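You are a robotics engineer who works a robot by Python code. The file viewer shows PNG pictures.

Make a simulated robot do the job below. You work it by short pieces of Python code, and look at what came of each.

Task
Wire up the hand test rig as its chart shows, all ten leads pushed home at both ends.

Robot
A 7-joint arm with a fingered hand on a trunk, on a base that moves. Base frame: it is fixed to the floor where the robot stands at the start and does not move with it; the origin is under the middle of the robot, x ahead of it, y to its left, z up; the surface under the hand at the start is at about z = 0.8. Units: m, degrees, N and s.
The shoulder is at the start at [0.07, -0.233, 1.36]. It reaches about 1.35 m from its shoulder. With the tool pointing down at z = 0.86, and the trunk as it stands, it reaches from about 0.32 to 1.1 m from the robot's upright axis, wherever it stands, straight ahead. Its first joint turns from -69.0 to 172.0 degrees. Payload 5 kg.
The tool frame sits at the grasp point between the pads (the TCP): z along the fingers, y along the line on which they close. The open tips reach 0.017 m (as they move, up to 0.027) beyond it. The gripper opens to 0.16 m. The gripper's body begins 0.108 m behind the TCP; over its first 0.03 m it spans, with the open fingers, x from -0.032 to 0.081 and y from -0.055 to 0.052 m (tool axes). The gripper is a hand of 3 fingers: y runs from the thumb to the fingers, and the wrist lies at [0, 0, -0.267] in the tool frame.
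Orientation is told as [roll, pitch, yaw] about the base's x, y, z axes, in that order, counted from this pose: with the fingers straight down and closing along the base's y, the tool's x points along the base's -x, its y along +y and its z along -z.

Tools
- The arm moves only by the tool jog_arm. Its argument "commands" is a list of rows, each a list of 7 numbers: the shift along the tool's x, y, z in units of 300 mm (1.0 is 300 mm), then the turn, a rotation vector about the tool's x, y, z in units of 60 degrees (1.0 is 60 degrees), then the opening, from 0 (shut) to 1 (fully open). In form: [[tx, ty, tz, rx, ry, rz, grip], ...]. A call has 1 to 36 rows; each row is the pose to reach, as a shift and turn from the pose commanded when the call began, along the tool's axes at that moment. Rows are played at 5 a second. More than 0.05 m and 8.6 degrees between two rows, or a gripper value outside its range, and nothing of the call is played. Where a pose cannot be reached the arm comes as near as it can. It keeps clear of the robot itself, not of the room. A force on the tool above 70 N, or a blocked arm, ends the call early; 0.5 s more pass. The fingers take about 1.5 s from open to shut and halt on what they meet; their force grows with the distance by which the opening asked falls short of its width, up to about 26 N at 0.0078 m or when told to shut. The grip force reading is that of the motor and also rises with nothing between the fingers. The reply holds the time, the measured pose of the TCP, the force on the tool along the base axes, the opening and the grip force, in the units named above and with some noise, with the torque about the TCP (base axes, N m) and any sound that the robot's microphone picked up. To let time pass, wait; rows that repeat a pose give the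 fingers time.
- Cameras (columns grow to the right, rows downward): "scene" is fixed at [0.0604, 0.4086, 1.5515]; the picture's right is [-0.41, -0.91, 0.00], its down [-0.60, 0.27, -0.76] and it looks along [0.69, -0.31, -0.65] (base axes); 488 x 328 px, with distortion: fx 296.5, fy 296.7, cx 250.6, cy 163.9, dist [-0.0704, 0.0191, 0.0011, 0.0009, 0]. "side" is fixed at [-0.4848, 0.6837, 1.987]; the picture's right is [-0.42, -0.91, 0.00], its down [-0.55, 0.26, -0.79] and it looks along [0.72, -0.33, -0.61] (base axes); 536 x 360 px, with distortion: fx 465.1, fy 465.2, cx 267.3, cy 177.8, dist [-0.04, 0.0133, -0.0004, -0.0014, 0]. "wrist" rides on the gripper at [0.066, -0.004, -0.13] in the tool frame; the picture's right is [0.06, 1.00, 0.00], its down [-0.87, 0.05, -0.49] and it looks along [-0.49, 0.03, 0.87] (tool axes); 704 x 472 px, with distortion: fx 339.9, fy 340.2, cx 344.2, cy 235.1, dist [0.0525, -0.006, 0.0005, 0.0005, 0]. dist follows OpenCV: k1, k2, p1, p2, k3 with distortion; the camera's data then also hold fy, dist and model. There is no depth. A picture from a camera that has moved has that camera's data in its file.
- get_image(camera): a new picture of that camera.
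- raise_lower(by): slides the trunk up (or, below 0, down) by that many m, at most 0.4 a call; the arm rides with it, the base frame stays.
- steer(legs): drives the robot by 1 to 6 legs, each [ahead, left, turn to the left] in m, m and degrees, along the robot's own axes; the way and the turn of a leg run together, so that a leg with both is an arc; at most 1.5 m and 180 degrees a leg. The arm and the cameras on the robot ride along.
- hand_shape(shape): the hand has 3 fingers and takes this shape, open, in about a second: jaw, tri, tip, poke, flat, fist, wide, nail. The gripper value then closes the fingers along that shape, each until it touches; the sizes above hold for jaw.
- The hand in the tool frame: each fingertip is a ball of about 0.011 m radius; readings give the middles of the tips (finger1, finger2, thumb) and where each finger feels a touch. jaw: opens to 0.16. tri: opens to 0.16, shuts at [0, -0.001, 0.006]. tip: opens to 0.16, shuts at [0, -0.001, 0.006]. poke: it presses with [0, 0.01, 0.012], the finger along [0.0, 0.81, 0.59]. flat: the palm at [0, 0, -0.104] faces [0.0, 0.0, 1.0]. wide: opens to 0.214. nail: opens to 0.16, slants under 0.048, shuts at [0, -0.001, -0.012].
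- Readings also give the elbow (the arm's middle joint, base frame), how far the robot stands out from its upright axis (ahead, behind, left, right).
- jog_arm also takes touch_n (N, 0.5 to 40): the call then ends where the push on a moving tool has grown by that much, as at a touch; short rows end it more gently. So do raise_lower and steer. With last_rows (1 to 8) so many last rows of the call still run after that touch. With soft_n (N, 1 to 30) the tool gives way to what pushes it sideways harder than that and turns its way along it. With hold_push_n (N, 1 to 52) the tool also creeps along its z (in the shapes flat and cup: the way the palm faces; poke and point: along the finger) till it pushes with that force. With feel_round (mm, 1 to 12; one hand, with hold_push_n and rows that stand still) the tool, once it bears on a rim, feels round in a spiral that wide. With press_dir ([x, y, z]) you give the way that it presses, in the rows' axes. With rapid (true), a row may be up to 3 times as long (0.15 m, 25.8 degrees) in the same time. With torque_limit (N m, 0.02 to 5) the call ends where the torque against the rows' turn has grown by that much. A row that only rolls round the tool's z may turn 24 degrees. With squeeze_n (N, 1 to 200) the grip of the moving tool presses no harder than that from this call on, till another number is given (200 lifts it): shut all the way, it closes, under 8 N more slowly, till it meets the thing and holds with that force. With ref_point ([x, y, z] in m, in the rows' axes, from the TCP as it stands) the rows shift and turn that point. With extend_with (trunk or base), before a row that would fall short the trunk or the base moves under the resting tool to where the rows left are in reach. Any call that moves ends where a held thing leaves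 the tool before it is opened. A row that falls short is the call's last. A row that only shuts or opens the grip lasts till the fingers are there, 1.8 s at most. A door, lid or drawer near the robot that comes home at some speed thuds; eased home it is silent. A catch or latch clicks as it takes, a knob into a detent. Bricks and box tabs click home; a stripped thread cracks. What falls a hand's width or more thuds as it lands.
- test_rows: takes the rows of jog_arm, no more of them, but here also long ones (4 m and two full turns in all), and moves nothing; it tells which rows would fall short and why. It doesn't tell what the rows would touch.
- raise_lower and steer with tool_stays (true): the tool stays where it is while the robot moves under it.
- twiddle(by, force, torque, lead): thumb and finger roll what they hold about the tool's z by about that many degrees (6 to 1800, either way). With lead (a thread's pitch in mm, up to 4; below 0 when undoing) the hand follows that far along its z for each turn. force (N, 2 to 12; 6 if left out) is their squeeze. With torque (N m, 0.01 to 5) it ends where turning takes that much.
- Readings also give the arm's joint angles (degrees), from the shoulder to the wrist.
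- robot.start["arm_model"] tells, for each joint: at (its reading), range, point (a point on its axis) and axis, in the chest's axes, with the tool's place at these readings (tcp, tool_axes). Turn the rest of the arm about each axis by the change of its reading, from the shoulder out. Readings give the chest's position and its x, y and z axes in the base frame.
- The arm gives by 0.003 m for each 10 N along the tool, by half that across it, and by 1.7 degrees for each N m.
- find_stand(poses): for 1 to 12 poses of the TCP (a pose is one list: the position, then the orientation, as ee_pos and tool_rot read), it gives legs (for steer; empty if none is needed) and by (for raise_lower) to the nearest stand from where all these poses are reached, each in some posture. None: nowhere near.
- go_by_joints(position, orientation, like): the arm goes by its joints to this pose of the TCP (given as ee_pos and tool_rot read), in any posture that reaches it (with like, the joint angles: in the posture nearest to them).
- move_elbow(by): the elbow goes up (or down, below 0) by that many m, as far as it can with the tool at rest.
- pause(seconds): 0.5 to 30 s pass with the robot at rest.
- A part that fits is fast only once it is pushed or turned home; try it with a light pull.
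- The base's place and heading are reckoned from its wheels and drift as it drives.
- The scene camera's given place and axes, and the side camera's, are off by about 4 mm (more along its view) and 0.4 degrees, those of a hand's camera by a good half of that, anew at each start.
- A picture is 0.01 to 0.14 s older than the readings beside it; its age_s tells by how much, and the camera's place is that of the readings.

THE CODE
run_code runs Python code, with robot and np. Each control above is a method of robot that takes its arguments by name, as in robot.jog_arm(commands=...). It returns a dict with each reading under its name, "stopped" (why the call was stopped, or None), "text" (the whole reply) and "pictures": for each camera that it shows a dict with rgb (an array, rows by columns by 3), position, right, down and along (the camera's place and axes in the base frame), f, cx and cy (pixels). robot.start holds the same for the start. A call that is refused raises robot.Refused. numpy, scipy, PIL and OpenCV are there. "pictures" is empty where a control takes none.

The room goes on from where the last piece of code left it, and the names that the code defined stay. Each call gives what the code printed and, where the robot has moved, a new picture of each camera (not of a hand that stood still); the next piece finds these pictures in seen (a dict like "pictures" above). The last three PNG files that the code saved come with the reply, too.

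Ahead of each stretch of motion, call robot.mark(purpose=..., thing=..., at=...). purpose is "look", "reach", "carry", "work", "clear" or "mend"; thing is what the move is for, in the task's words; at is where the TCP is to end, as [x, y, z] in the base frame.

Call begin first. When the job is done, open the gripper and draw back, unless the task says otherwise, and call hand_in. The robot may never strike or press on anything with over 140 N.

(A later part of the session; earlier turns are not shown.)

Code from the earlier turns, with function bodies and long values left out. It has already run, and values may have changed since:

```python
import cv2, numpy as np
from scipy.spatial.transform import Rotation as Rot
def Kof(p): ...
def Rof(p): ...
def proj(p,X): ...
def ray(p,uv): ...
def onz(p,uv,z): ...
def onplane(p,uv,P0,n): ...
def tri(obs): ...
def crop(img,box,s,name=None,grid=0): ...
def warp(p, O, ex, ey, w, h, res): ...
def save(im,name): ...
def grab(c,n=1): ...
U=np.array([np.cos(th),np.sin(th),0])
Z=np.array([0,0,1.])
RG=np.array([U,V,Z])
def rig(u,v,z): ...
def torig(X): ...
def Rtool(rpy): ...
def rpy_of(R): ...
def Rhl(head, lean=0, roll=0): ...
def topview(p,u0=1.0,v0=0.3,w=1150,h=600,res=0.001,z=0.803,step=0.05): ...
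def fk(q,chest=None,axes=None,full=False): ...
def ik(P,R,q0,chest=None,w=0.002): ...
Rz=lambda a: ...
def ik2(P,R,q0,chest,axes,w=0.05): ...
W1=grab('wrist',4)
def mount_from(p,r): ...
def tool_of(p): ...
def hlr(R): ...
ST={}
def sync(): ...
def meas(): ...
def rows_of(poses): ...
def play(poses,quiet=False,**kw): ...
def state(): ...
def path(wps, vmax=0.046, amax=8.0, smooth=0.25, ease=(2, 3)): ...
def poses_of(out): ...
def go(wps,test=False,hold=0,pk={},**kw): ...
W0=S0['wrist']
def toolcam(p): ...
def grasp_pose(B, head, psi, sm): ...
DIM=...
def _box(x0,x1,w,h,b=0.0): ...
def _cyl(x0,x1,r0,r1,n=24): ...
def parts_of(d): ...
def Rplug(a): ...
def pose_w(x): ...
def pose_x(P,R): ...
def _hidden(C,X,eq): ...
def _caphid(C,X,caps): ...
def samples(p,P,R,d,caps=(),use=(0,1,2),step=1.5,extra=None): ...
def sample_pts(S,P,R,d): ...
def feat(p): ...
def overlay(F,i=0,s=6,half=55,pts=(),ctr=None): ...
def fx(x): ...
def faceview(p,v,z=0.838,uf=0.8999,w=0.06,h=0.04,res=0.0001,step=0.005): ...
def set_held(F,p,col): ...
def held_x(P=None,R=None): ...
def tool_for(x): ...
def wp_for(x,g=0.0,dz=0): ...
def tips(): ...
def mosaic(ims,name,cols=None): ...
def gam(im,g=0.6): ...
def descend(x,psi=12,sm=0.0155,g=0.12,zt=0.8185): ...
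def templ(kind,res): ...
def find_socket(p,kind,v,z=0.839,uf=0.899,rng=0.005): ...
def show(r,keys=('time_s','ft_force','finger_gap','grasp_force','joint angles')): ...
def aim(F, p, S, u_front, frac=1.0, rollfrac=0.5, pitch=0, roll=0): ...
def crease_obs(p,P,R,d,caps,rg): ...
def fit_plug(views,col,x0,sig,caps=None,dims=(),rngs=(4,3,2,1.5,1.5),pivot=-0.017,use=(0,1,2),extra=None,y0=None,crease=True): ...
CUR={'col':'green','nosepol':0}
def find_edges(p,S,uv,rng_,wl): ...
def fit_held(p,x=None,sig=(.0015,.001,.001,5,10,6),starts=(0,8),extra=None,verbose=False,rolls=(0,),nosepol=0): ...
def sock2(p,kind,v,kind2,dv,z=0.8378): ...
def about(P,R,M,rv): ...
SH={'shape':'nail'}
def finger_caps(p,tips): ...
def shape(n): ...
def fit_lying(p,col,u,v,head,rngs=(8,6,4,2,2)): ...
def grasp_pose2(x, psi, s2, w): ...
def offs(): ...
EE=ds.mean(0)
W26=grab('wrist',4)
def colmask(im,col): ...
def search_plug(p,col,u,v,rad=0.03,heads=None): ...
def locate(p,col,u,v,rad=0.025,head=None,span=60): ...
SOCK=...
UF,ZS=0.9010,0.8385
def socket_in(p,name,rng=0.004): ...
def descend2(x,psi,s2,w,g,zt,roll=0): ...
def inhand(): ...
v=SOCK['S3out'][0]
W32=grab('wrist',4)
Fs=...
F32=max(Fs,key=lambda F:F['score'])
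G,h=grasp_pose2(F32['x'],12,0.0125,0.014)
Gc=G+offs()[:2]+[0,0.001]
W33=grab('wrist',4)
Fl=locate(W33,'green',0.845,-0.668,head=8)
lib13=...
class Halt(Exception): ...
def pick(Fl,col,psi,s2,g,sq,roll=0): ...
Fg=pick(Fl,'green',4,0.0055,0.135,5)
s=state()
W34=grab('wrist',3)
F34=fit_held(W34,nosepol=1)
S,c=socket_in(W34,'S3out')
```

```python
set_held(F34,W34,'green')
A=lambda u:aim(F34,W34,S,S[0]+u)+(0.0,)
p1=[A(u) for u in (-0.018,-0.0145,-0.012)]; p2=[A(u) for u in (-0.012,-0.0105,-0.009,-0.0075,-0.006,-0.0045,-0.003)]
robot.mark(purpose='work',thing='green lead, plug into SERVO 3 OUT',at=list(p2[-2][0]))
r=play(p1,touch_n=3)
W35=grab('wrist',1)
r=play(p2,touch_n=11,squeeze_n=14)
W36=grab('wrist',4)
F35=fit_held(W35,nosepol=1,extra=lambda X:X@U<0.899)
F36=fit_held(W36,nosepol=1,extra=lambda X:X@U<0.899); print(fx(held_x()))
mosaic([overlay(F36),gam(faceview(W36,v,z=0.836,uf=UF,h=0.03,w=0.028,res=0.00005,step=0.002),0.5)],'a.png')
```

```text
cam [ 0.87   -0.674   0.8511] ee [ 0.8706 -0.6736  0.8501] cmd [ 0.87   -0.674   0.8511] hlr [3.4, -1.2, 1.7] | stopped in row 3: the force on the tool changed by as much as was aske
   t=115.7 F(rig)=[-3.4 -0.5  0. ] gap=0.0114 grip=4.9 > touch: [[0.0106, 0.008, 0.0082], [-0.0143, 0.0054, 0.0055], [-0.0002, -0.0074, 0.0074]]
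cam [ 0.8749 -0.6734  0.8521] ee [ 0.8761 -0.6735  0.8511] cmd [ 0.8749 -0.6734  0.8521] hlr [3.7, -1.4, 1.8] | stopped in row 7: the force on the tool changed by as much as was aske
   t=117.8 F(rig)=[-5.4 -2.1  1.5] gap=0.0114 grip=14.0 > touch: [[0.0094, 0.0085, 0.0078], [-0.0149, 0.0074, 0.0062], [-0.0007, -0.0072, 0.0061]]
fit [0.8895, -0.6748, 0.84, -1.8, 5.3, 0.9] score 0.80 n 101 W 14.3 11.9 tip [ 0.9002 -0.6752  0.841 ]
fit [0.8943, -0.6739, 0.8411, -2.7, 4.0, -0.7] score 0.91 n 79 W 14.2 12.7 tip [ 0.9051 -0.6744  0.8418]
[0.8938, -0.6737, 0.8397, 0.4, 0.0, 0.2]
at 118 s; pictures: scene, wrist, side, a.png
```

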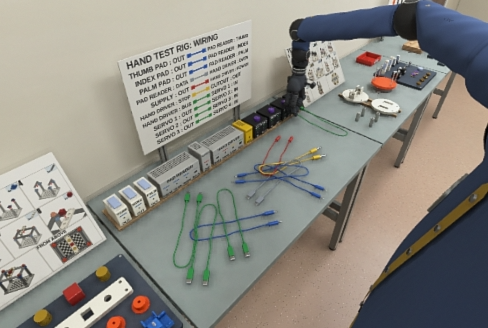

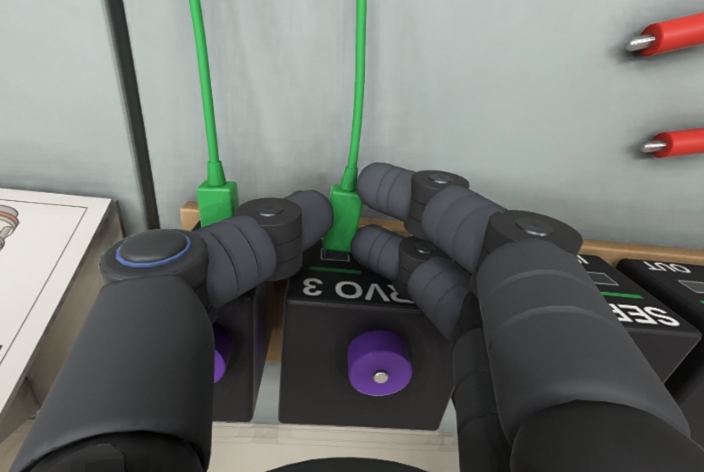

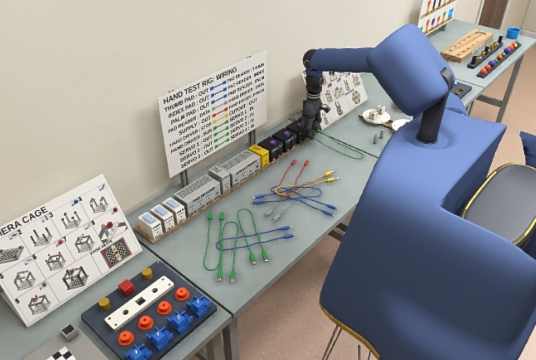

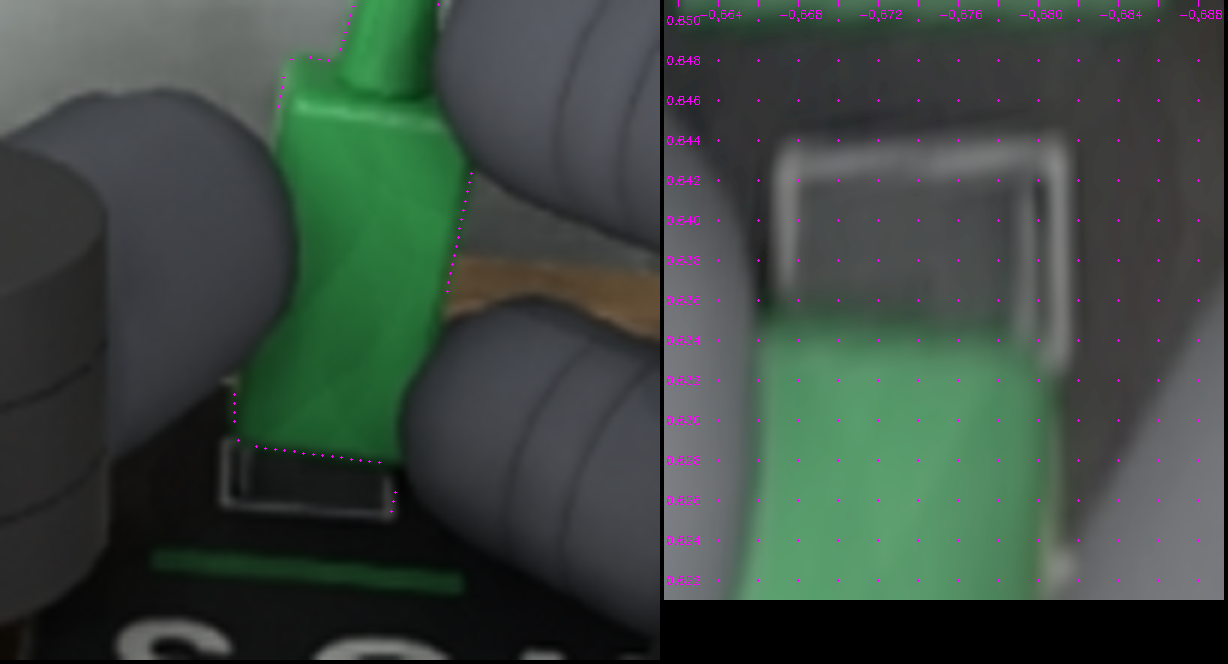

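```python
lib14=r'''
def stage2(col,psi=9,s2=0.0125,g=0.11,roll=0,sq=18,push=0.0135,tn=20,dzc=-0.0008,slip=0.0):
    w={'green':0.014,'grey':0.020}.get(col,DIM[col]['W'])
    x=held_x(ST['P'],ST['R']); x[3]=0; x[0]-=slip
    Fr=torig(ST['r']['ft_force']); sp=np.array([Fr[0]*0.0003,Fr[1]*0.00015,Fr[2]*0.0002])   # what the arm gives under the present load
    G,h=grasp_pose2(x,psi,s2,w); tz=0.0055 if SH['shape']!='nail' else -0.0125
    Rv=Rhl(h,0,0); Pv=rig(G[0],G[1],x[2]+dzc+tz)+RG.T@sp
    M=Pv+Rv@np.array([-0.0075,0,tz]); D=Rot.from_rotvec(U*np.radians(roll)).as_matrix(); P1=M+D@(Pv-M); R1=D@Rv
    P0=ST['P']+RG.T@sp-0.0005*U; Rr=ST['R']; Rm=Rot.from_rotvec(0.5*Rot.from_matrix(R1@Rr.T).as_rotvec()).as_matrix()@Rr
    r=play([(P0,Rr,g),((P0+P1)/2,Rm,g),(P1,R1,g),(P1,R1,0.0),(P1,R1,0.0)],squeeze_n=sq)
    Wa=grab('wrist',1)
    r=play([(P1+d*U,R1,0.0) for d in np.arange(0.0015,push+1e-6,0.0015)],touch_n=tn)
    ST['snap']='snap' in r['text'] or 'click' in r['text']
    return Wa
def release(g=0.125,back=0.012,up=0.03):
    Fr=torig(ST['r']['ft_force']); P,R=meas(); P0=ST['P']+U*min(0,Fr[0]*0.0003); Rr=ST['R']
    return play([(P0,Rr,0.0),(P0-0.001*U,Rr,g),(P0-0.004*U+0.006*Z,Rr,g),(P0-back*0.7*U+up*0.6*Z,Rr,g),(P0-back*U+up*Z,Rr,g)])
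'''
open('lib14.py','w').write(lib14); exec(lib14)
robot.mark(purpose='work',thing='green lead, plug into SERVO 3 OUT',at=list(rig(0.874,v-0.001,0.844)))
W37=stage2('green')
W38=grab('wrist',4)
mosaic([crop(gam(W['rgb'],0.6),(290,150,390,300),4,None,10) for W in(W37,W38)]+[gam(faceview(W38,v,z=0.836,uf=UF,h=0.03,w=0.028,res=0.00005,step=0.002),0.5)],'a.png')
```

```text
cam [ 0.8683 -0.6761  0.8428] ee [ 0.8691 -0.6746  0.8432] cmd [ 0.8673 -0.6751  0.8447] hlr [8.5, -0.2, 0.1] | 
   t=119.8 F(rig)=[ 0.8 -0.2 -0.2] gap=0.0112 grip=18.3 > mean force: [-0.49, -0.08, 0.36] > touch: [[0.0137, 0.0052, 0.0042], [-0.0144, 0.0054, 0.0056], [-0.0008, -0.0065, 0.0039]]
cam [ 0.8759 -0.6766  0.8427] ee [ 0.8767 -0.6764  0.8424] cmd [ 0.8808 -0.6751  0.8447] hlr [8.5, -0.4, 0.2] | 
   t=122.0 F(rig)=[-19.6   1.8   3.2] gap=0.0111 grip=18.1 > touch: [[0.0141, 0.006, 0.0042], [-0.0138, 0.0067, 0.0063], [-0.0009, -0.0069, 0.0042]] > heard: snap
at 122 s; pictures: scene, wrist, side, a.png
```

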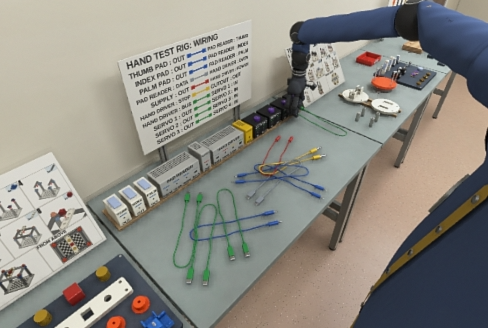

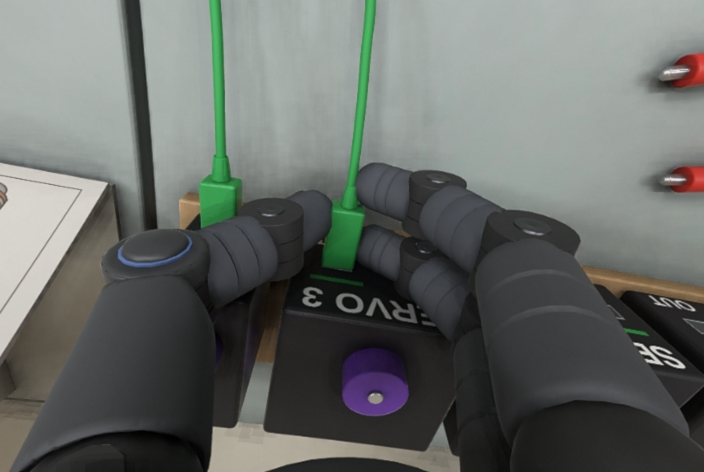

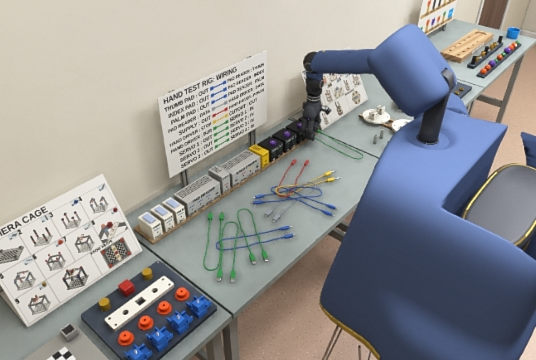

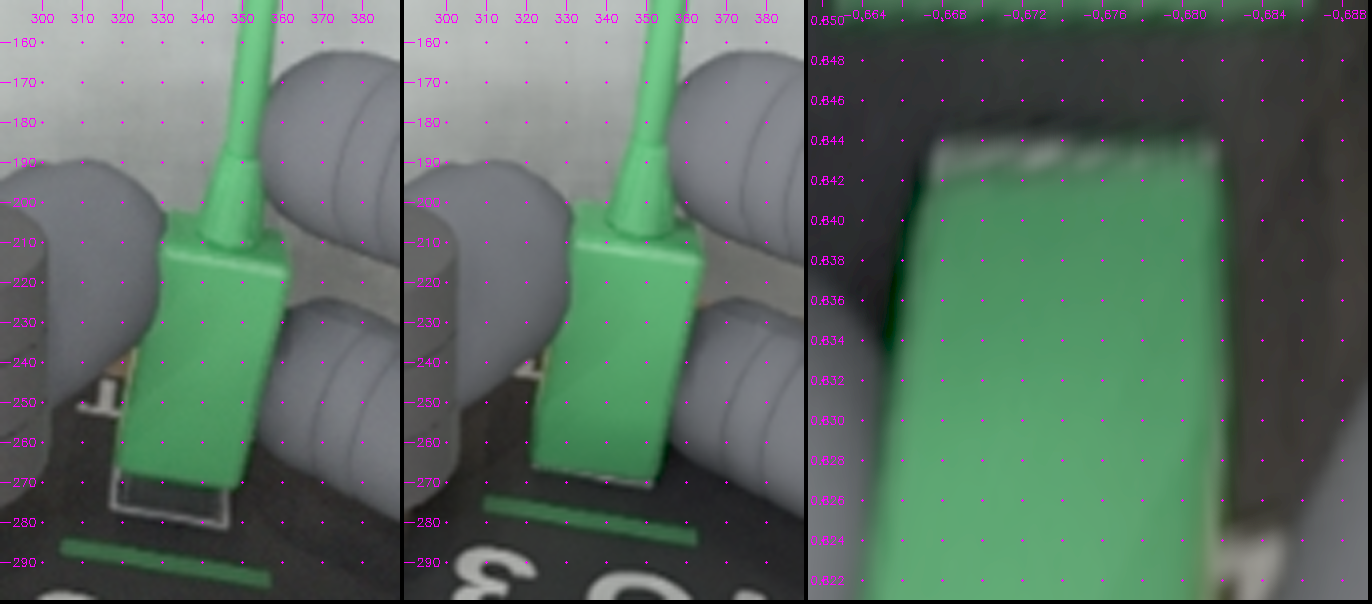

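```python
robot.mark(purpose='clear',thing='green lead, plug in SERVO 3 OUT',at=list(rig(0.862,v,0.875)))
r=release()
W39=grab('wrist',4)
def sizefit(views,col,u,v,dims,head=None,z=None):
    b=search_plug(views[0],col,u,v,0.015,None if head is None else np.arange(head-20,head+21,4)); CUR['col']=col; d=DIM[col]
    F=fit_plug(views,col,[b[1],b[2],z or 0.8008+d.get('H',d['W'])/2,b[3],0,0],[.004,.004,.0004,8,.5,.5],dims=dims,rngs=(4,3,2,2,1.5,1.5),crease=False)
    print(col,fx(F['x']),'%.2f'%F['score'],{k:round(float(x)*1000,2) for k,x in F['d'].items() if k!='k'}); return F
Fa=sizefit([W34],'red',0.835,-0.51,('L','W','nL','nW'),-78)
Fb=sizefit([W0],'grey',0.66,-0.17,('L','W','H','nL','nW'),92)
Fc=sizefit([W1],'grey',0.66,-0.17,('L','W','nL','nW'),92)
Fd=sizefit([W1],'yellow',0.67,-0.53,('L','W','nL','nW'),-108)
Fe=sizefit([W0],'blue',0.535,-0.325,('L','W','nL','nW'),186)
mosaic([overlay(F,s=6,half=h) for F,h in((Fa,45),(Fb,35),(Fc,25),(Fd,40),(Fe,32))],'a.png',3)
```

```text
cam [ 0.8635 -0.6747  0.8735] ee [ 0.8644 -0.6744  0.8732] cmd [ 0.8629 -0.6751  0.8747] hlr [8.6, -0.1, -0.0] | 
   t=124.1 F(rig)=[-0.1  0.   0.3] gap=0.0198 grip=0.1 
red [0.8354, -0.5148, 0.8068, -77.2, -0.0, -0.0] 0.80 {'L': 28.0, 'W': 12.12, 'nL': 12.57, 'nW': 5.23, 'rL': 12.0, 'r0': 3.6, 'r1': 2.6}
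grey [0.6548, -0.1627, 0.806, 94.6, -0.1, 0.0] 0.71 {'L': 27.19, 'W': 16.51, 'H': 9.69, 'nL': 8.41, 'nW': 12.31, 'nH': 4.5, 'rL': 12.0, 'r0': 3.4, 'r1': 2.4}
grey [0.6566, -0.1605, 0.806, 94.8, -0.0, -0.1] 0.77 {'L': 26.59, 'W': 15.46, 'H': 10.5, 'nL': 9.8, 'nW': 10.97, 'nH': 4.5, 'rL': 12.0, 'r0': 3.4, 'r1': 2.4}
yellow [0.6697, -0.5386, 0.8083, -104.6, -0.0, -0.0] 0.92 {'L': 29.06, 'W': 14.48, 'nL': 30.0, 'nW': 2.62, 'rL': 12.0, 'r0': 3.6, 'r1': 2.6}
blue [0.5135, -0.3278, 0.8068, 186.8, 0.0, 0.0] 0.85 {'L': 27.66, 'W': 11.39, 'nL': 14.0, 'nW': 2.22, 'rL': 12.0, 'r0': 3.6, 'r1': 2.6}
at 124 s; pictures: scene, wrist, side, a.png
```

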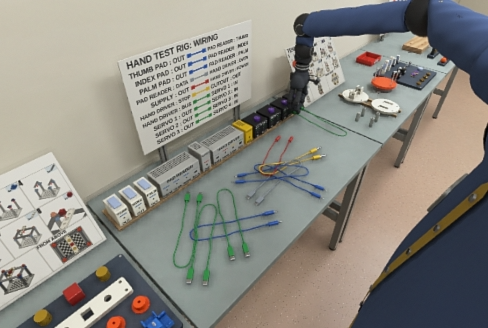

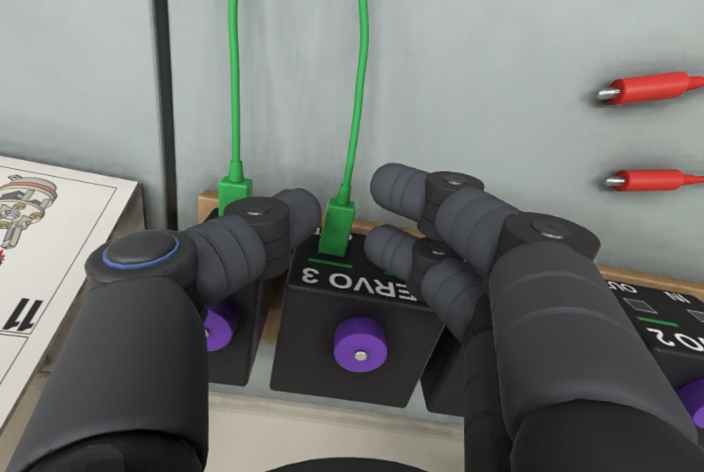

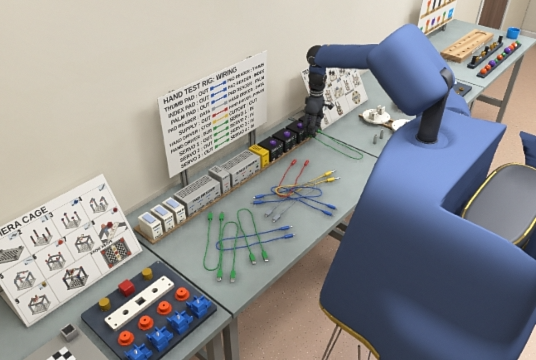

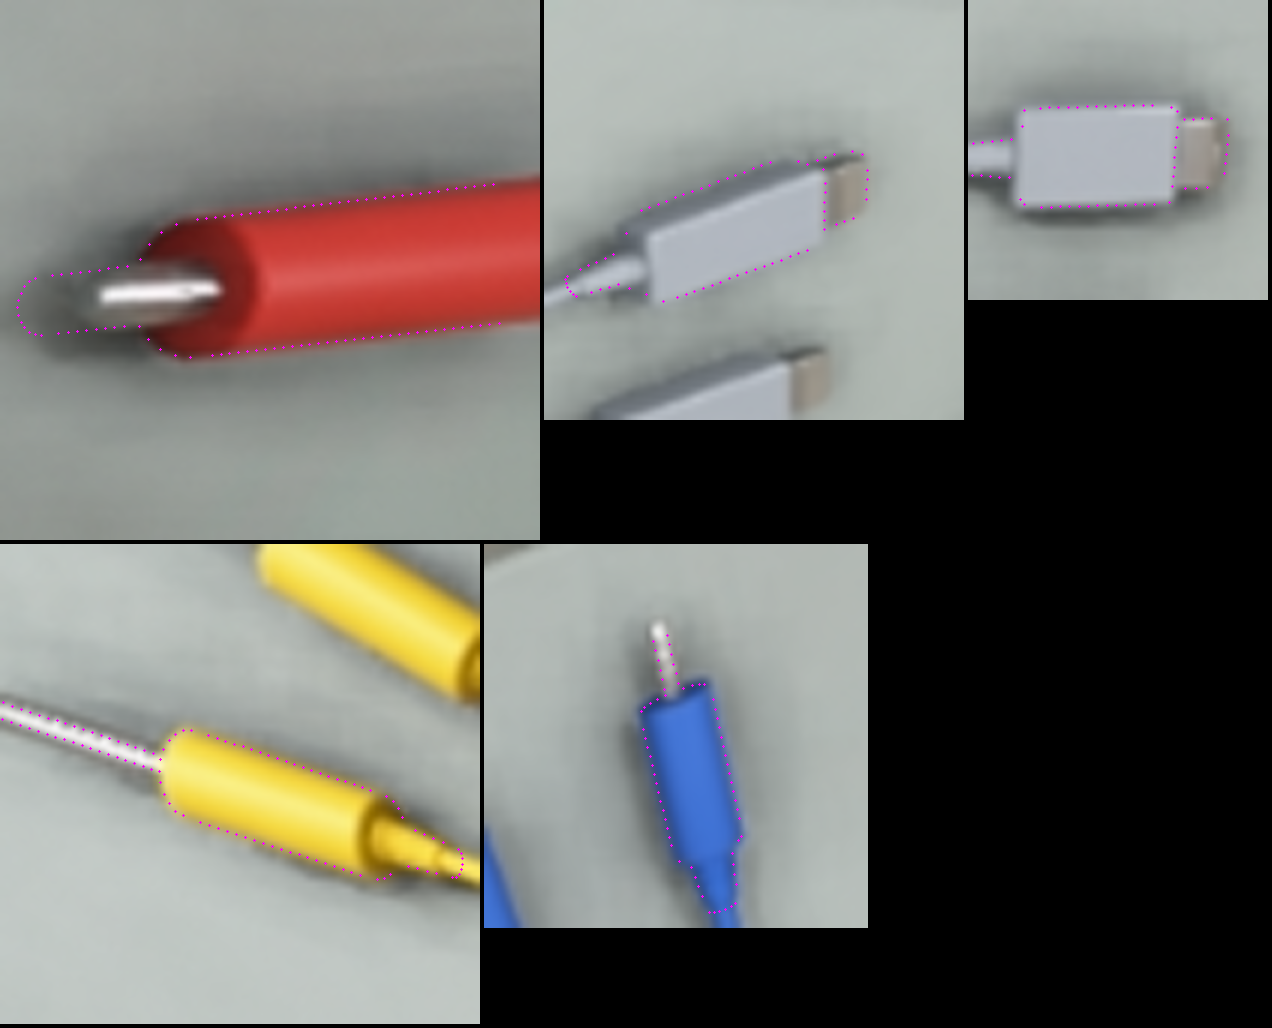

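```python
guess={'cutout':(-0.388,'yellow'),'bus':(-0.334,'green'),'stop':(-0.292,'yellow'),'power':(-0.25,'red'),'dataD':(-0.208,'grey'),'supply':(-0.154,'red'),'dataR':(-0.100,'grey'),'index':(-0.058,'blue'),'thumb':(-0.016,'blue'),'S2in':(-0.442,'frame')}
for k,(vv,kind) in guess.items():
    uv,c,X=find_socket(W1,kind,vv,z=ZS,uf=UF,rng=0.008); print(k,np.round(X,4),round(c,2))
for k in('S1out','S1in','S2out','S2in','S3in'):
    for W in(W0,W39,W26):
        uv,c,X=find_socket(W,'frame',SOCK[k][0],z=ZS,uf=UF,rng=0.005)
        if c>0.5: print(k,np.round(X,4),round(c,2))
mosaic([faceview(W1,-0.22,z=0.845,uf=UF,w=0.5,h=0.08,res=0.00036,step=0.01)],'a.png')
```

```text
cutout [ 0.901  -0.3868  0.8369] 0.96
bus [ 0.901  -0.3329  0.8366] 0.96
stop [ 0.901 -0.291  0.836] 0.95
power [ 0.901  -0.2489  0.8358] 0.96
dataD [ 0.901  -0.2067  0.8355] 0.93
supply [ 0.901  -0.1525  0.8351] 0.96
dataR [ 0.901  -0.0981  0.8347] 0.94
index [ 0.901  -0.0557  0.8343] 0.91
thumb [ 0.901  -0.0133  0.8341] 0.91
S2in [ 0.901  -0.4407  0.8369] 0.66
S1out [ 0.901  -0.5805  0.8382] 0.68
S1out [ 0.901  -0.5777  0.8395] 0.94
S1in [ 0.901  -0.5381  0.838 ] 0.67
S1in [ 0.901  -0.5358  0.8393] 0.93
S2out [ 0.901  -0.4845  0.838 ] 0.65
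S2out [ 0.901  -0.4816  0.8368] 0.79
S2in [ 0.901  -0.4423  0.8378] 0.71
S3in [ 0.901  -0.6343  0.8383] 0.66
S3in [ 0.901  -0.6315  0.8397] 0.96
at 124 s; pictures: a.png
```

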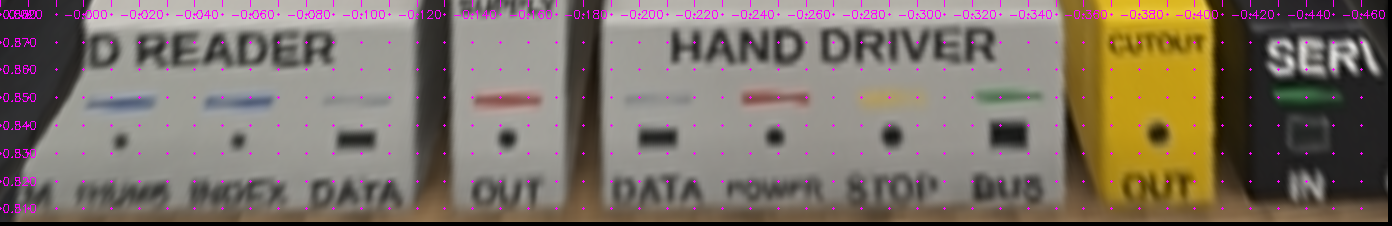

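```python
lib15=r'''
_n=['S4in','S3out','S3in','S1out','S1in','S2out','S2in','cutout','bus','stop','power','dataD','supply','dataR','index','thumb','palm','palmpad','indexpad','thumbpad']
_v=-0.729+np.cumsum([0,54,42,54,42,54,42,54,54,42,42,42,54,54,42,42,42,54,54,54])/1000
_k=['frame']*7+['yellow','green','yellow','red','grey','red','grey']+['blue']*6
SOCK={n:(float(v),k) for n,v,k in zip(_n,_v,_k)}
UFP=[0.9010,-0.0042]
def UFv(v): return UFP[0]+UFP[1]*(v+0.70)
ZS=0.8387
def socket_in(p,name,rng=0.004,quiet=False):
    v,kind=SOCK[name]; P,R=tool_of(p); e=0.5*(P-(np.array(ST['r']['ee_pos'])-R@EE))
    uv,c,X=find_socket(p,kind,v,z=ZS,uf=UFv(v),rng=rng); C=np.array(p['position']); d=ray(p,uv); X0=rig(UFv(v),X[1],ZS)+e
    S=torig(C+d*((X0-C)@d))
    if not quiet: print('socket',name,np.round(S,4),'in plane',np.round(X,4),'match %.2f'%c)
    return S,c
def fv(p,name,g=0.6,z=0.836,w=0.028,h=0.03,res=0.00005): 
    v=SOCK[name][0]; return gam(faceview(p,v,z=z,uf=UFv(v),h=h,w=w,res=res,step=0.002 if w<0.04 else 0.005),g)
def WID(col): return {'green':0.014,'grey':0.017}.get(col,DIM[col]['W'])
'''
open('lib15.py','w').write(lib15); exec(lib15)
DIM['grey']=dict(k='box',L=0.028,W=0.017,H=0.0095,nL=0.011,nW=0.012,nH=0.0045,rL=0.010,r0=0.0036,r1=0.0024,cb=0.0007,b=0.0007)
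for c,W_,nL,nW in(('red',0.012,0.0095,0.0055),('blue',0.012,0.014,0.0035),('yellow',0.015,0.030,0.00635)): DIM[c].update(L=0.028,W=W_,nL=nL,nW=nW,rL=0.010,r0=0.0039,r1=0.0026)
b=search_plug(W1,'grey',0.699,-0.175,0.012,np.arange(80,105,2)); print(b)
x=np.array([b[1],b[2],0.8055,b[3],0,0])
G,h=grasp_pose2(x,3,0.0045+0.03,0.017); print(G,h)
robot.mark(purpose='reach',thing='grey lead, plug for HAND DRIVER DATA',at=list(rig(*grasp_pose2(x,3,0.0045,0.017)[0],0.80)))
r=go([[0.80,-0.62,0.905,20,0,0,0.125],[G[0],G[1],0.885,h,0,0,0.125]],quiet=True)
shape('nail')
r=go([[G[0],G[1],0.84,h,0,0,0.15]],hold=2)
W40=grab('wrist',6)
mosaic([crop(W40['rgb'],(220,130,480,330),3,None,20),topview(W40,u0=0.80,v0=-0.10,res=0.0003,w=600,h=600,z=0.808,step=0.02)],'a.png')
```

```text
(1.2696688175201416, np.float64(0.6966234093675823), np.float64(-0.16243410329636246), np.int64(94))
[ 0.70030455 -0.21086764] 97.0
cam [ 0.7063 -0.2116  0.8378] ee [ 0.707  -0.2109  0.838 ] cmd [ 0.7003 -0.2109  0.84  ] hlr [96.7, -0.2, -0.1] | 
   t=131.7 F(rig)=[-0.1 -0.3  0. ] gap=0.0392 grip=0.1 > mean force: [-0.2, -0.09, 0.37]
at 132 s; pictures: scene, wrist, side, a.png
```

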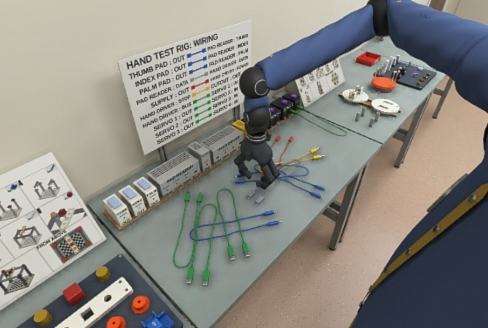

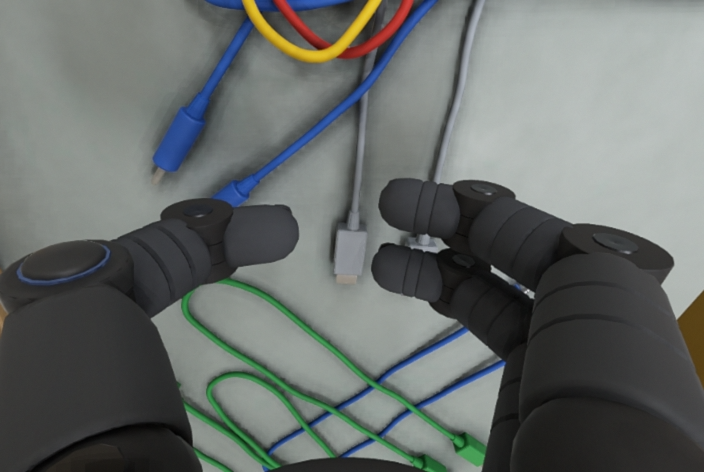

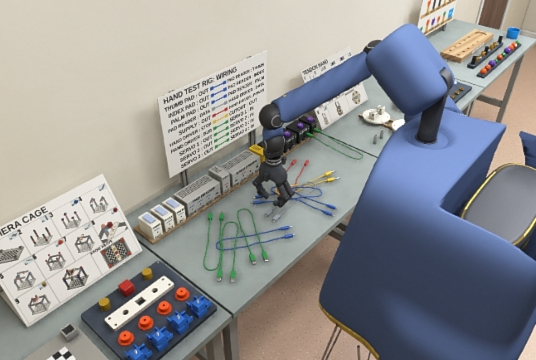

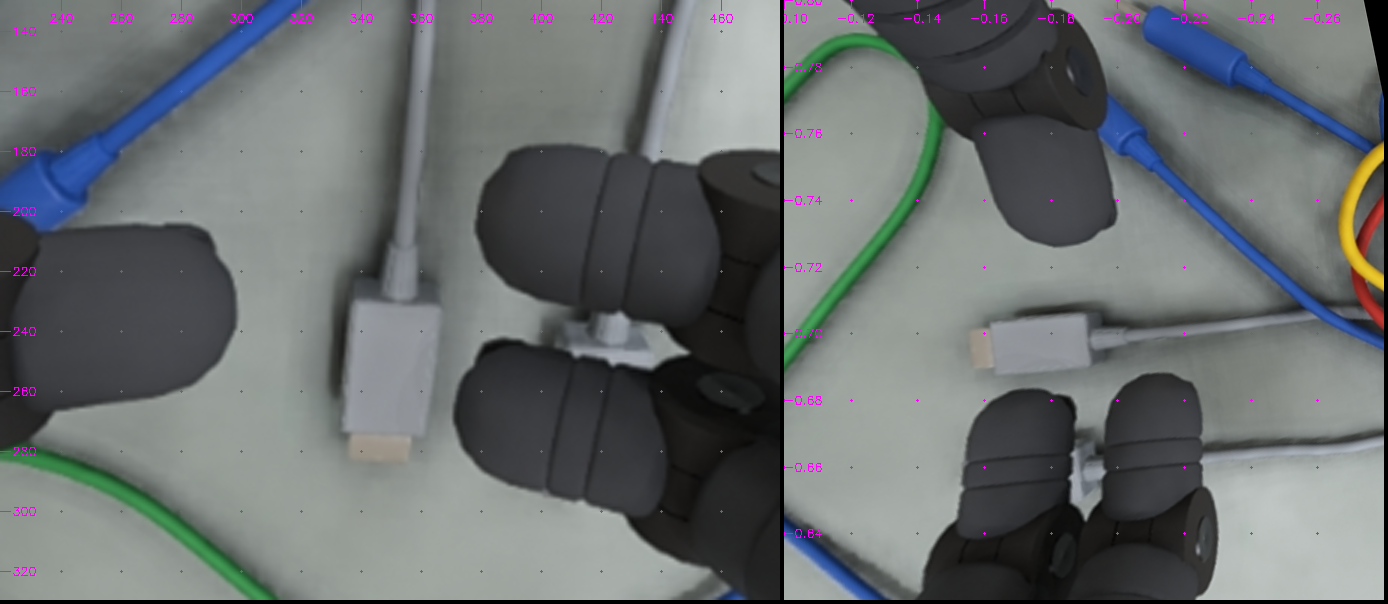

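```python
CUR['col']='grey'; caps=[finger_caps(W40,[[0,.026],[0,.026],[0,-.03]])]
DIM['grey'].update(nL=0.008,L=0.029,W=0.018)
for H0 in(0.009,0.0105):
    DIM['grey']['H']=H0
    F=fit_plug([W40],'grey',[0.6965,-0.1625,0.8008+H0/2,93.5,0,0],[.003,.003,.0001,5,.1,.1],caps=caps,dims=('L','W','H','nL','nW','rL','r0','r1'),rngs=(3,2,2,1.5,1.5),crease=False)
    print(fx(F['x']),'%.2f'%F['score'],{k:round(float(x)*1000,2) for k,x in F['d'].items() if k!='k'})
mosaic([overlay(F,s=8,half=42),crop(W40['rgb'],(320,205,380,290),8)],'a.png')
```

```text
[0.6958, -0.1632, 0.8053, 94.8, -0.0, -0.0] 0.71 {'L': 28.98, 'W': 16.13, 'H': 9.34, 'nL': 7.62, 'nW': 11.63, 'nH': 4.5, 'rL': 9.81, 'r0': 3.48, 'r1': 2.23, 'cb': 0.7, 'b': 0.7}
[0.696, -0.164, 0.806, 94.8, -0.0, -0.0] 0.72 {'L': 28.39, 'W': 16.0, 'H': 10.11, 'nL': 7.84, 'nW': 11.57, 'nH': 4.5, 'rL': 9.64, 'r0': 3.49, 'r1': 2.27, 'cb': 0.7, 'b': 0.7}
at 132 s; pictures: a.png
```

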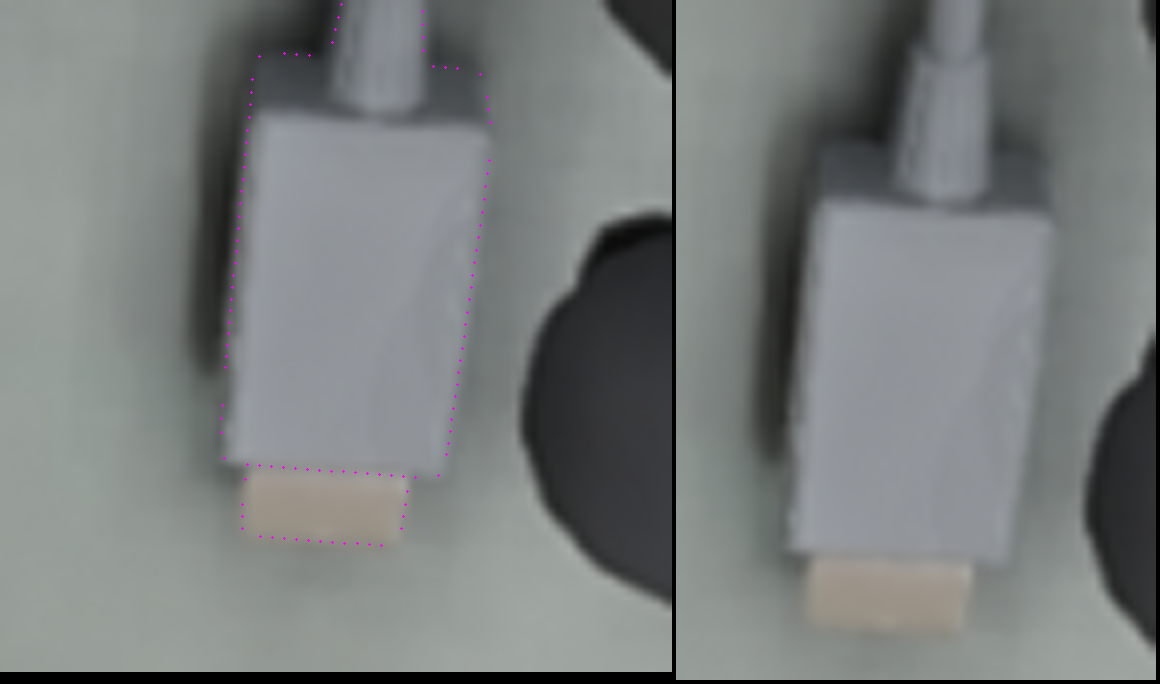

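```python
lib16=r'''
def WID(col): return {'green':0.014,'grey':0.016}.get(col,DIM[col]['W'])
def zmeas(): return 0.5*(meas()[0][2]+ST['r']['ee_pos'][2])
def approach(x,col,psi,s2,g,slide=0.0,roll=0,clear=0.0025):
    zt=0.819 if SH['shape']!='nail' else 0.7998
    G,h=grasp_pose2(x,psi,s2,WID(col)); s=state(); h+=360*np.round((s[3]-h)/360)
    o=(torig(ST['P'])-torig(meas()[0]))[:2]; oz=offs()[2]; Gc=G+o; zt_=zt+oz
    if slide:
        f=np.array([np.cos(np.radians(x[3])),np.sin(np.radians(x[3]))]); B=Gc-slide*f
        go([[*B,zt_+0.02,h,0,roll,g],[*B,zt_+0.009,h,0,roll,g]],pk=dict(vmax=0.012,ease=(0,1)),quiet=True)
        r=go([[*B,zt_+clear,h,0,roll,g],[*(B+f*0.004*np.sign(slide)),zt_+clear,h,0,roll,g],[*Gc,zt_+clear,h,0,roll,g]],pk=dict(vmax=0.005,ease=(0,0),smooth=0.2),touch_n=5)
        if r['stopped']: raise Halt('slide stopped')
    else:
        go([[*Gc,zt_+0.018,h,0,roll,g],[*Gc,zt_+0.006,h,0,roll,g]],pk=dict(vmax=0.012,ease=(0,1)),quiet=True)
    r=go([[*Gc,zt_-0.005,h,0,roll,g]],pk=dict(vmax=0.004,ease=(0,0)),touch_n=2.5)
    if zmeas()>zt+0.0025: raise Halt('stopped high')
    return r
def close_on(x,col,sq):
    r=play([(ST['P'],ST['R'],0.0)]*2,squeeze_n=sq,hold_push_n=3)
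    W=grab('wrist',3); CUR['col']=col; rnd=DIM[col]['k']=='cyl'
    F=fit_plug([W],col,x,[.003,.003,.0005,5,2,0.01 if rnd else 3],caps=[finger_caps(W,tips())],rngs=(6,4,3,2,2))
    set_held(F,W,col); print('grasped',fx(F['x']),'score %.2f'%F['score'],inhand()); F['W']=W
    return F
def stage2(col,psi=9,s2=0.0125,g=0.11,roll=0,sq=18,push=0.012,tn=17,dzc=-0.0005,slip=0.0):
    x=held_x(ST['P'],ST['R']); x[3]=0; x[0]-=slip
    Fr=torig(ST['r']['ft_force']); sp=np.array([Fr[0]*0.0003,Fr[1]*0.00015,Fr[2]*0.0002])
    G,h=grasp_pose2(x,psi,s2,WID(col)); tz=0.0055 if SH['shape']!='nail' else -0.0125
    Rv=Rhl(h,0,0); Pv=rig(G[0],G[1],x[2]+dzc+tz)+RG.T@sp
    M=Pv+Rv@np.array([-0.0075,0,tz]); D=Rot.from_rotvec(U*np.radians(roll)).as_matrix(); P1=M+D@(Pv-M); R1=D@Rv
    P0=ST['P']+RG.T@sp-0.0005*U; Rr=ST['R']; rv=Rot.from_matrix(R1@Rr.T).as_rotvec(); n=max(2,int(np.degrees(np.linalg.norm(rv))/7)+1)
    mid=[(P0+(P1-P0)*k/n,Rot.from_rotvec(rv*k/n).as_matrix()@Rr,g) for k in range(1,n+1)]
    r=play([(P0,Rr,g)]+mid+[(P1,R1,0.0)],squeeze_n=sq)
    Wa=grab('wrist',1)
    r=play([(P1+d*U,R1,0.0) for d in np.arange(0.0015,push+1e-6,0.0015)],touch_n=tn)
    ST['snap']='snap' in r['text'] or 'click' in r['text']
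    return Wa
'''
open('lib16.py','w').write(lib16); exec(lib16)
DIM['grey'].update(L=0.0287,W=0.016,H=0.0096,nL=0.0077,nW=0.0116,rL=0.0098,r0=0.0035,r1=0.00225)
x=np.array([0.6959,-0.1635,0.8056,94.8,0,0])
r=approach(x,'grey',5,0.007,0.15,slide=0.036)
W41=grab('wrist',4); CUR['col']='grey'
F=fit_plug([W41],'grey',x,[.003,.003,.0003,5,.2,.2],caps=[finger_caps(W41,tips())],dims=('L','W','nL','nW','cb'),rngs=(5,3,2,2,2))
print(fx(F['x']),'%.2f'%F['score'],{k:round(float(x)*1000,2) for k,x in F['d'].items() if k!='k'})
mosaic([overlay(F)],'a.png')
```

```text
cam [ 0.6975 -0.1814  0.8031] ee [ 0.6966 -0.1813  0.8049] cmd [ 0.6922 -0.1831  0.8043] hlr [99.3, 0.0, 0.2] | 
   t=135.2 F(rig)=[0.  0.  0.4] gap=0.0245 grip=0.0 
cam [ 0.6964 -0.1816  0.8006] ee [ 0.6986 -0.1815  0.8   ] cmd [ 0.6964 -0.1816  0.8006] hlr [99.3, 0.0, 0.2] | stopped in row 2: the force on the tool changed by as much as was aske
   t=136.4 F(rig)=[-0.1 -0.6  0.1] gap=0.0246 grip=0.0 
[0.6937, -0.1608, 0.8057, 97.7, 0.0, 0.0] 0.69 {'L': 28.73, 'W': 16.23, 'H': 9.6, 'nL': 7.66, 'nW': 11.62, 'nH': 4.5, 'rL': 9.8, 'r0': 3.5, 'r1': 2.25, 'cb': -2.87, 'b': 0.7}
at 136 s; pictures: scene, wrist, side, a.png
```

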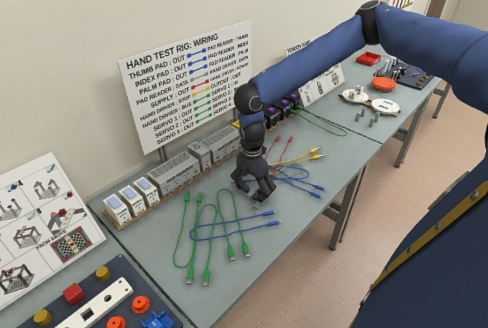

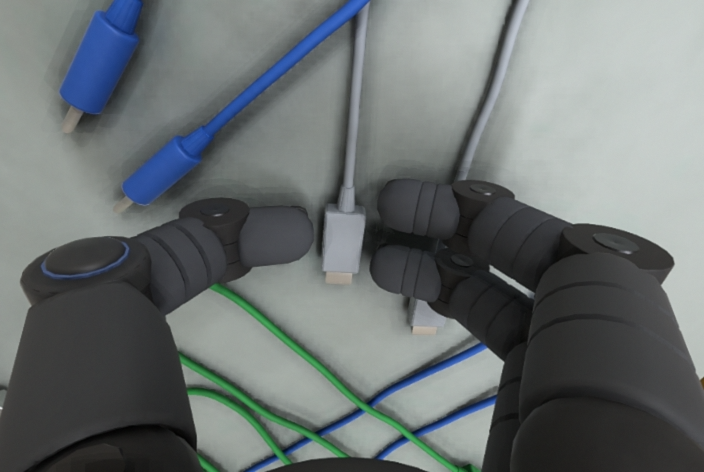

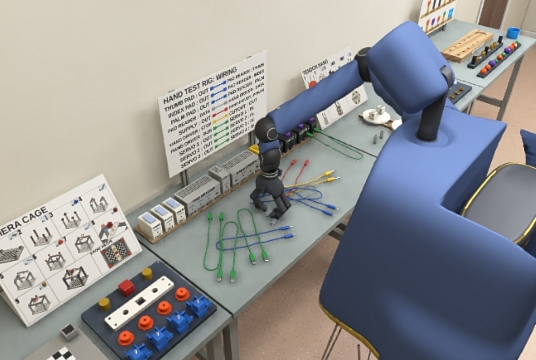

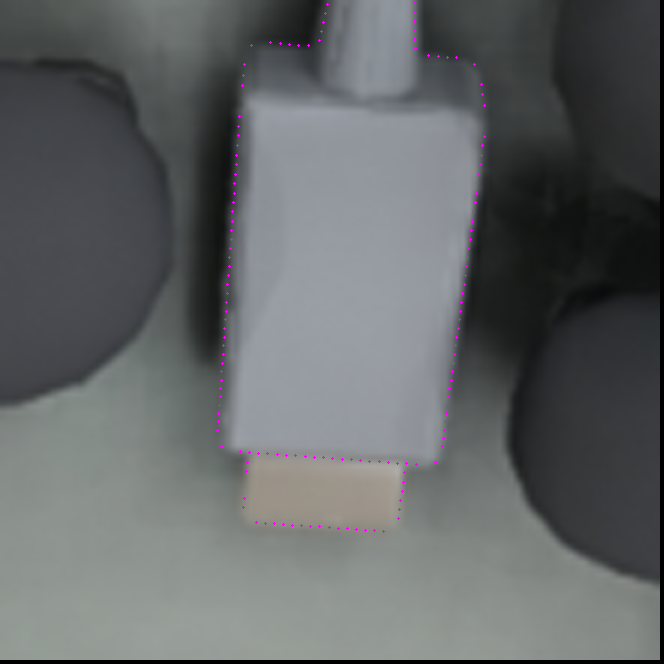

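```python
src=open('lib8.py').read().split('def fit_plug')[0].replace("G=pr[:,7:-7]-0.5*(pr[:,14:]+pr[:,:-14]); tt=ts[7:-7];","G=pr[:,7:-7]-0.5*(pr[:,14:]+pr[:,:-14]) if CUR['col']!='grey' else np.abs(pr[:,9:-5]-pr[:,5:-9]); tt=ts[7:-7];")
open('lib17.py','w').write(src); exec(src)
F=fit_plug([W41],'grey',F['x'],[.003,.003,.0003,5,.1,.1],caps=[finger_caps(W41,tips())],dims=('L','W','nL','nW','cb'),rngs=(3,2,2,2))
print(fx(F['x']),'%.2f'%F['score'],{k:round(float(x)*1000,2) for k,x in F['d'].items() if k!='k'}); DIM['grey']=F['d']
Fg=close_on(F['x'],'grey',8)
name='dataD'; v=SOCK[name][0]; uf=UFv(v)
robot.mark(purpose='carry',thing='grey lead, plug for HAND DRIVER DATA',at=list(tool_for([uf-0.018,v,ZS,0,0,0])[0]))
s=state()
r=go([[s[0],s[1],s[2]+0.04,s[3]-4,0,0,0],wp_for([0.80,v+0.01,ZS+0.012,30,0,0]),wp_for([0.85,v,ZS+0.002,3,0,0]),wp_for([uf-0.019,v,ZS,0,0,0])],pk=dict(vmax=0.025,ease=(2,2)))
W42=grab('wrist',4)
F42=fit_held(W42); print(fx(held_x()))
S,c=socket_in(W42,name)
mosaic([overlay(Fg),overlay(F42)],'a.png')
```

```text
[0.6937, -0.1608, 0.8057, 97.6, 0.0, 0.0] 0.71 {'L': 28.65, 'W': 16.23, 'H': 9.6, 'nL': 7.66, 'nW': 11.62, 'nH': 4.5, 'rL': 9.8, 'r0': 3.5, 'r1': 2.25, 'cb': -0.16, 'b': 0.7}
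cam [ 0.6974 -0.182   0.8004] ee [ 0.6979 -0.1831  0.8008] cmd [ 0.6974 -0.182   0.8004] hlr [99.4, 0.1, 0.3] | 
   t=138.5 F(rig)=[ 0.2 -1.1  3.4] gap=0.0086 grip=8.1 > mean force: [0.32, -0.27, 3.16] > touch: [[0.0143, 0.0035, -0.0069], [-0.0146, 0.0073, -0.0099], [-0.0016, -0.0099, -0.0108]]
grasped [0.6966, -0.1594, 0.8058, 93.6, -0.1, -0.5] score 0.68 [[-37.9, 9.9, 6.6], [-9.3, 16.8, 6.5], [-20.7, -17.5, 6.7]]
cam [ 0.8567 -0.208   0.8334] ee [ 0.8576 -0.2085  0.8335] cmd [ 0.8573 -0.2063  0.8332] hlr [5.7, 0.6, 0.8] | 
   t=142.1 F(rig)=[-0.5 -0.7  0.2] gap=0.0074 grip=5.6 > touch: [[0.009, 0.0037, -0.0038], [-0.0123, 0.0092, -0.0022], [-0.003, -0.0091, -0.0043]]
fit [0.8784, -0.2077, 0.838, 3.7, -3.7, 0.5] score 0.43 n 95 W 17.5 13.0 tip [ 0.886  -0.2072  0.8375]
[0.879, -0.2086, 0.839, 0.0, 0.4, 0.0]
socket dataD [ 0.8989 -0.2078  0.8384] in plane [ 0.8989 -0.2078  0.8383] match 0.92
at 143 s; pictures: scene, wrist, side, a.png
```

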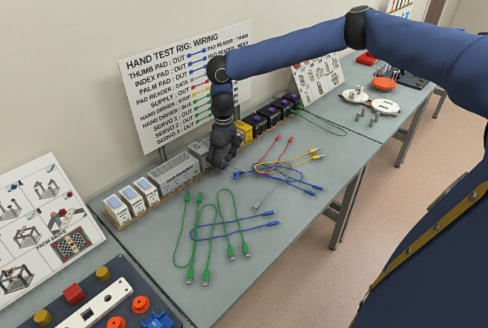

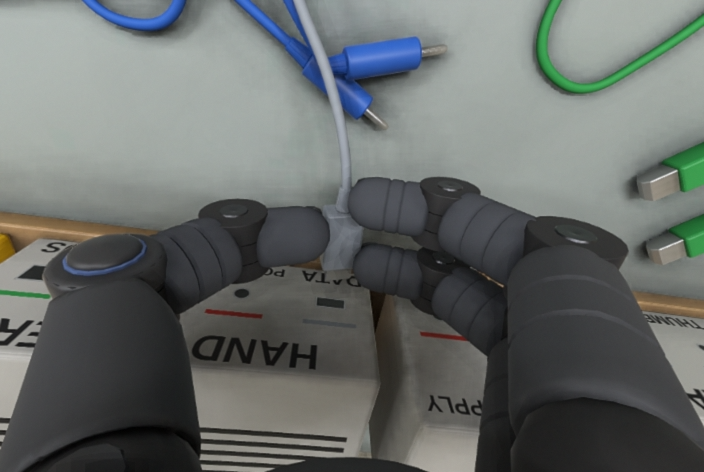

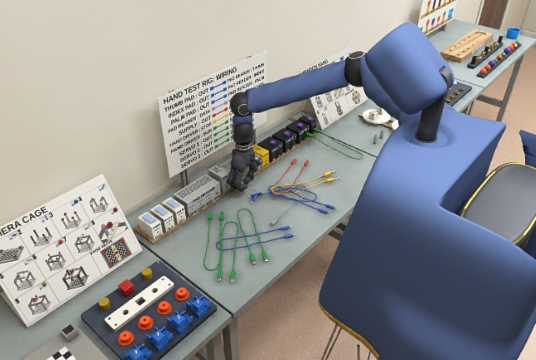

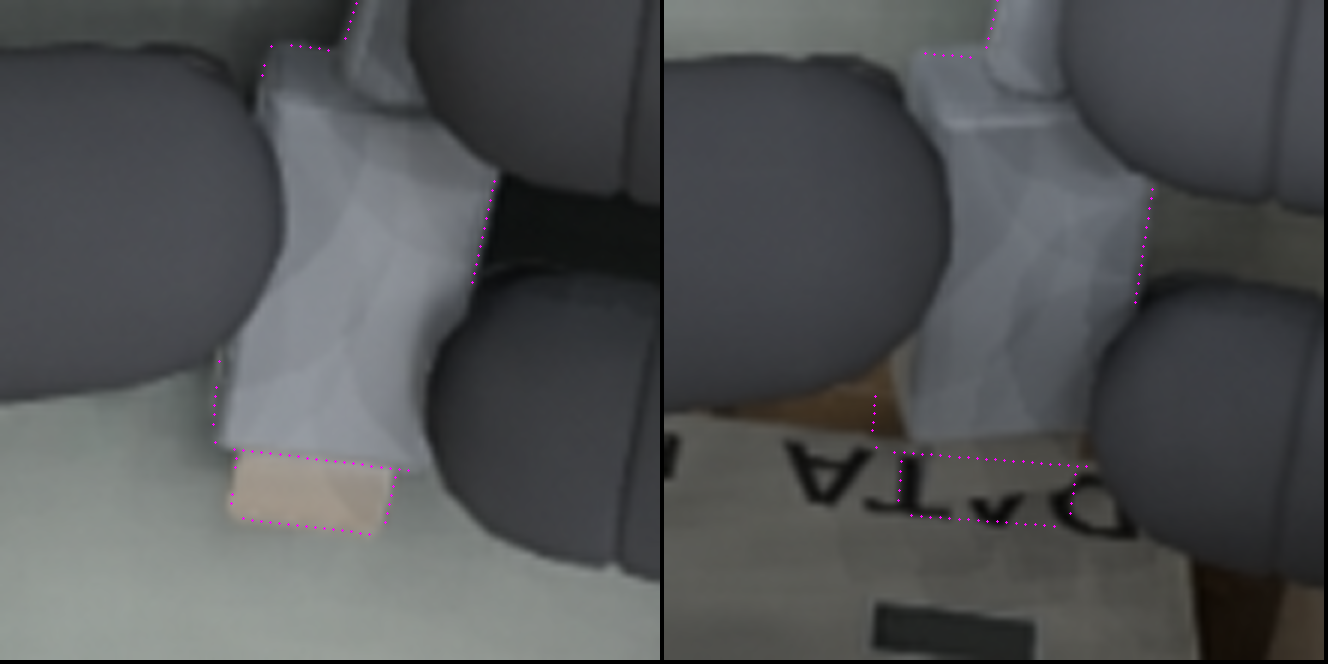

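```python
W42=grab('wrist',10); print(tips()); CUR['col']='grey'; CUR['nosepol']=0
Fs=[]
for ro in(-30,-15):
  for pi in(-20,-8):
    x=held_x(); x[2]-=0.003; x[4]=pi; x[5]=ro; x[2]+=0.017*np.radians(pi); x[3]=2
    F=fit_plug([W42],'grey',x,[.002,.002,.003,6,15,15],caps=[finger_caps(W42,tips())],rngs=(5,4,3,2,2),use=(0,2)); Fs.append(F); print(fx(F['x']),round(F['score'],2),F['n'])
F42=max(Fs,key=lambda F:F['score'])
mosaic([overlay(F42),crop(gam(W42['rgb'],0.7),(300,180,385,300),6,None,10)],'a.png')
```

```text
[[0.0142, 0.0108, -0.012], [-0.0151, 0.0155, -0.0115], [-0.0001, -0.0166, -0.0124]]
[0.8785, -0.2071, 0.8331, 5.8, -17.0, -12.1] 0.51 60
[0.8782, -0.2071, 0.8346, 4.8, -7.7, -12.5] 0.71 64
[0.8785, -0.207, 0.8332, 5.8, -16.8, -10.7] 0.53 60
[0.8781, -0.2071, 0.8347, 4.9, -7.8, -11.7] 0.71 63
at 144 s; pictures: a.png
```

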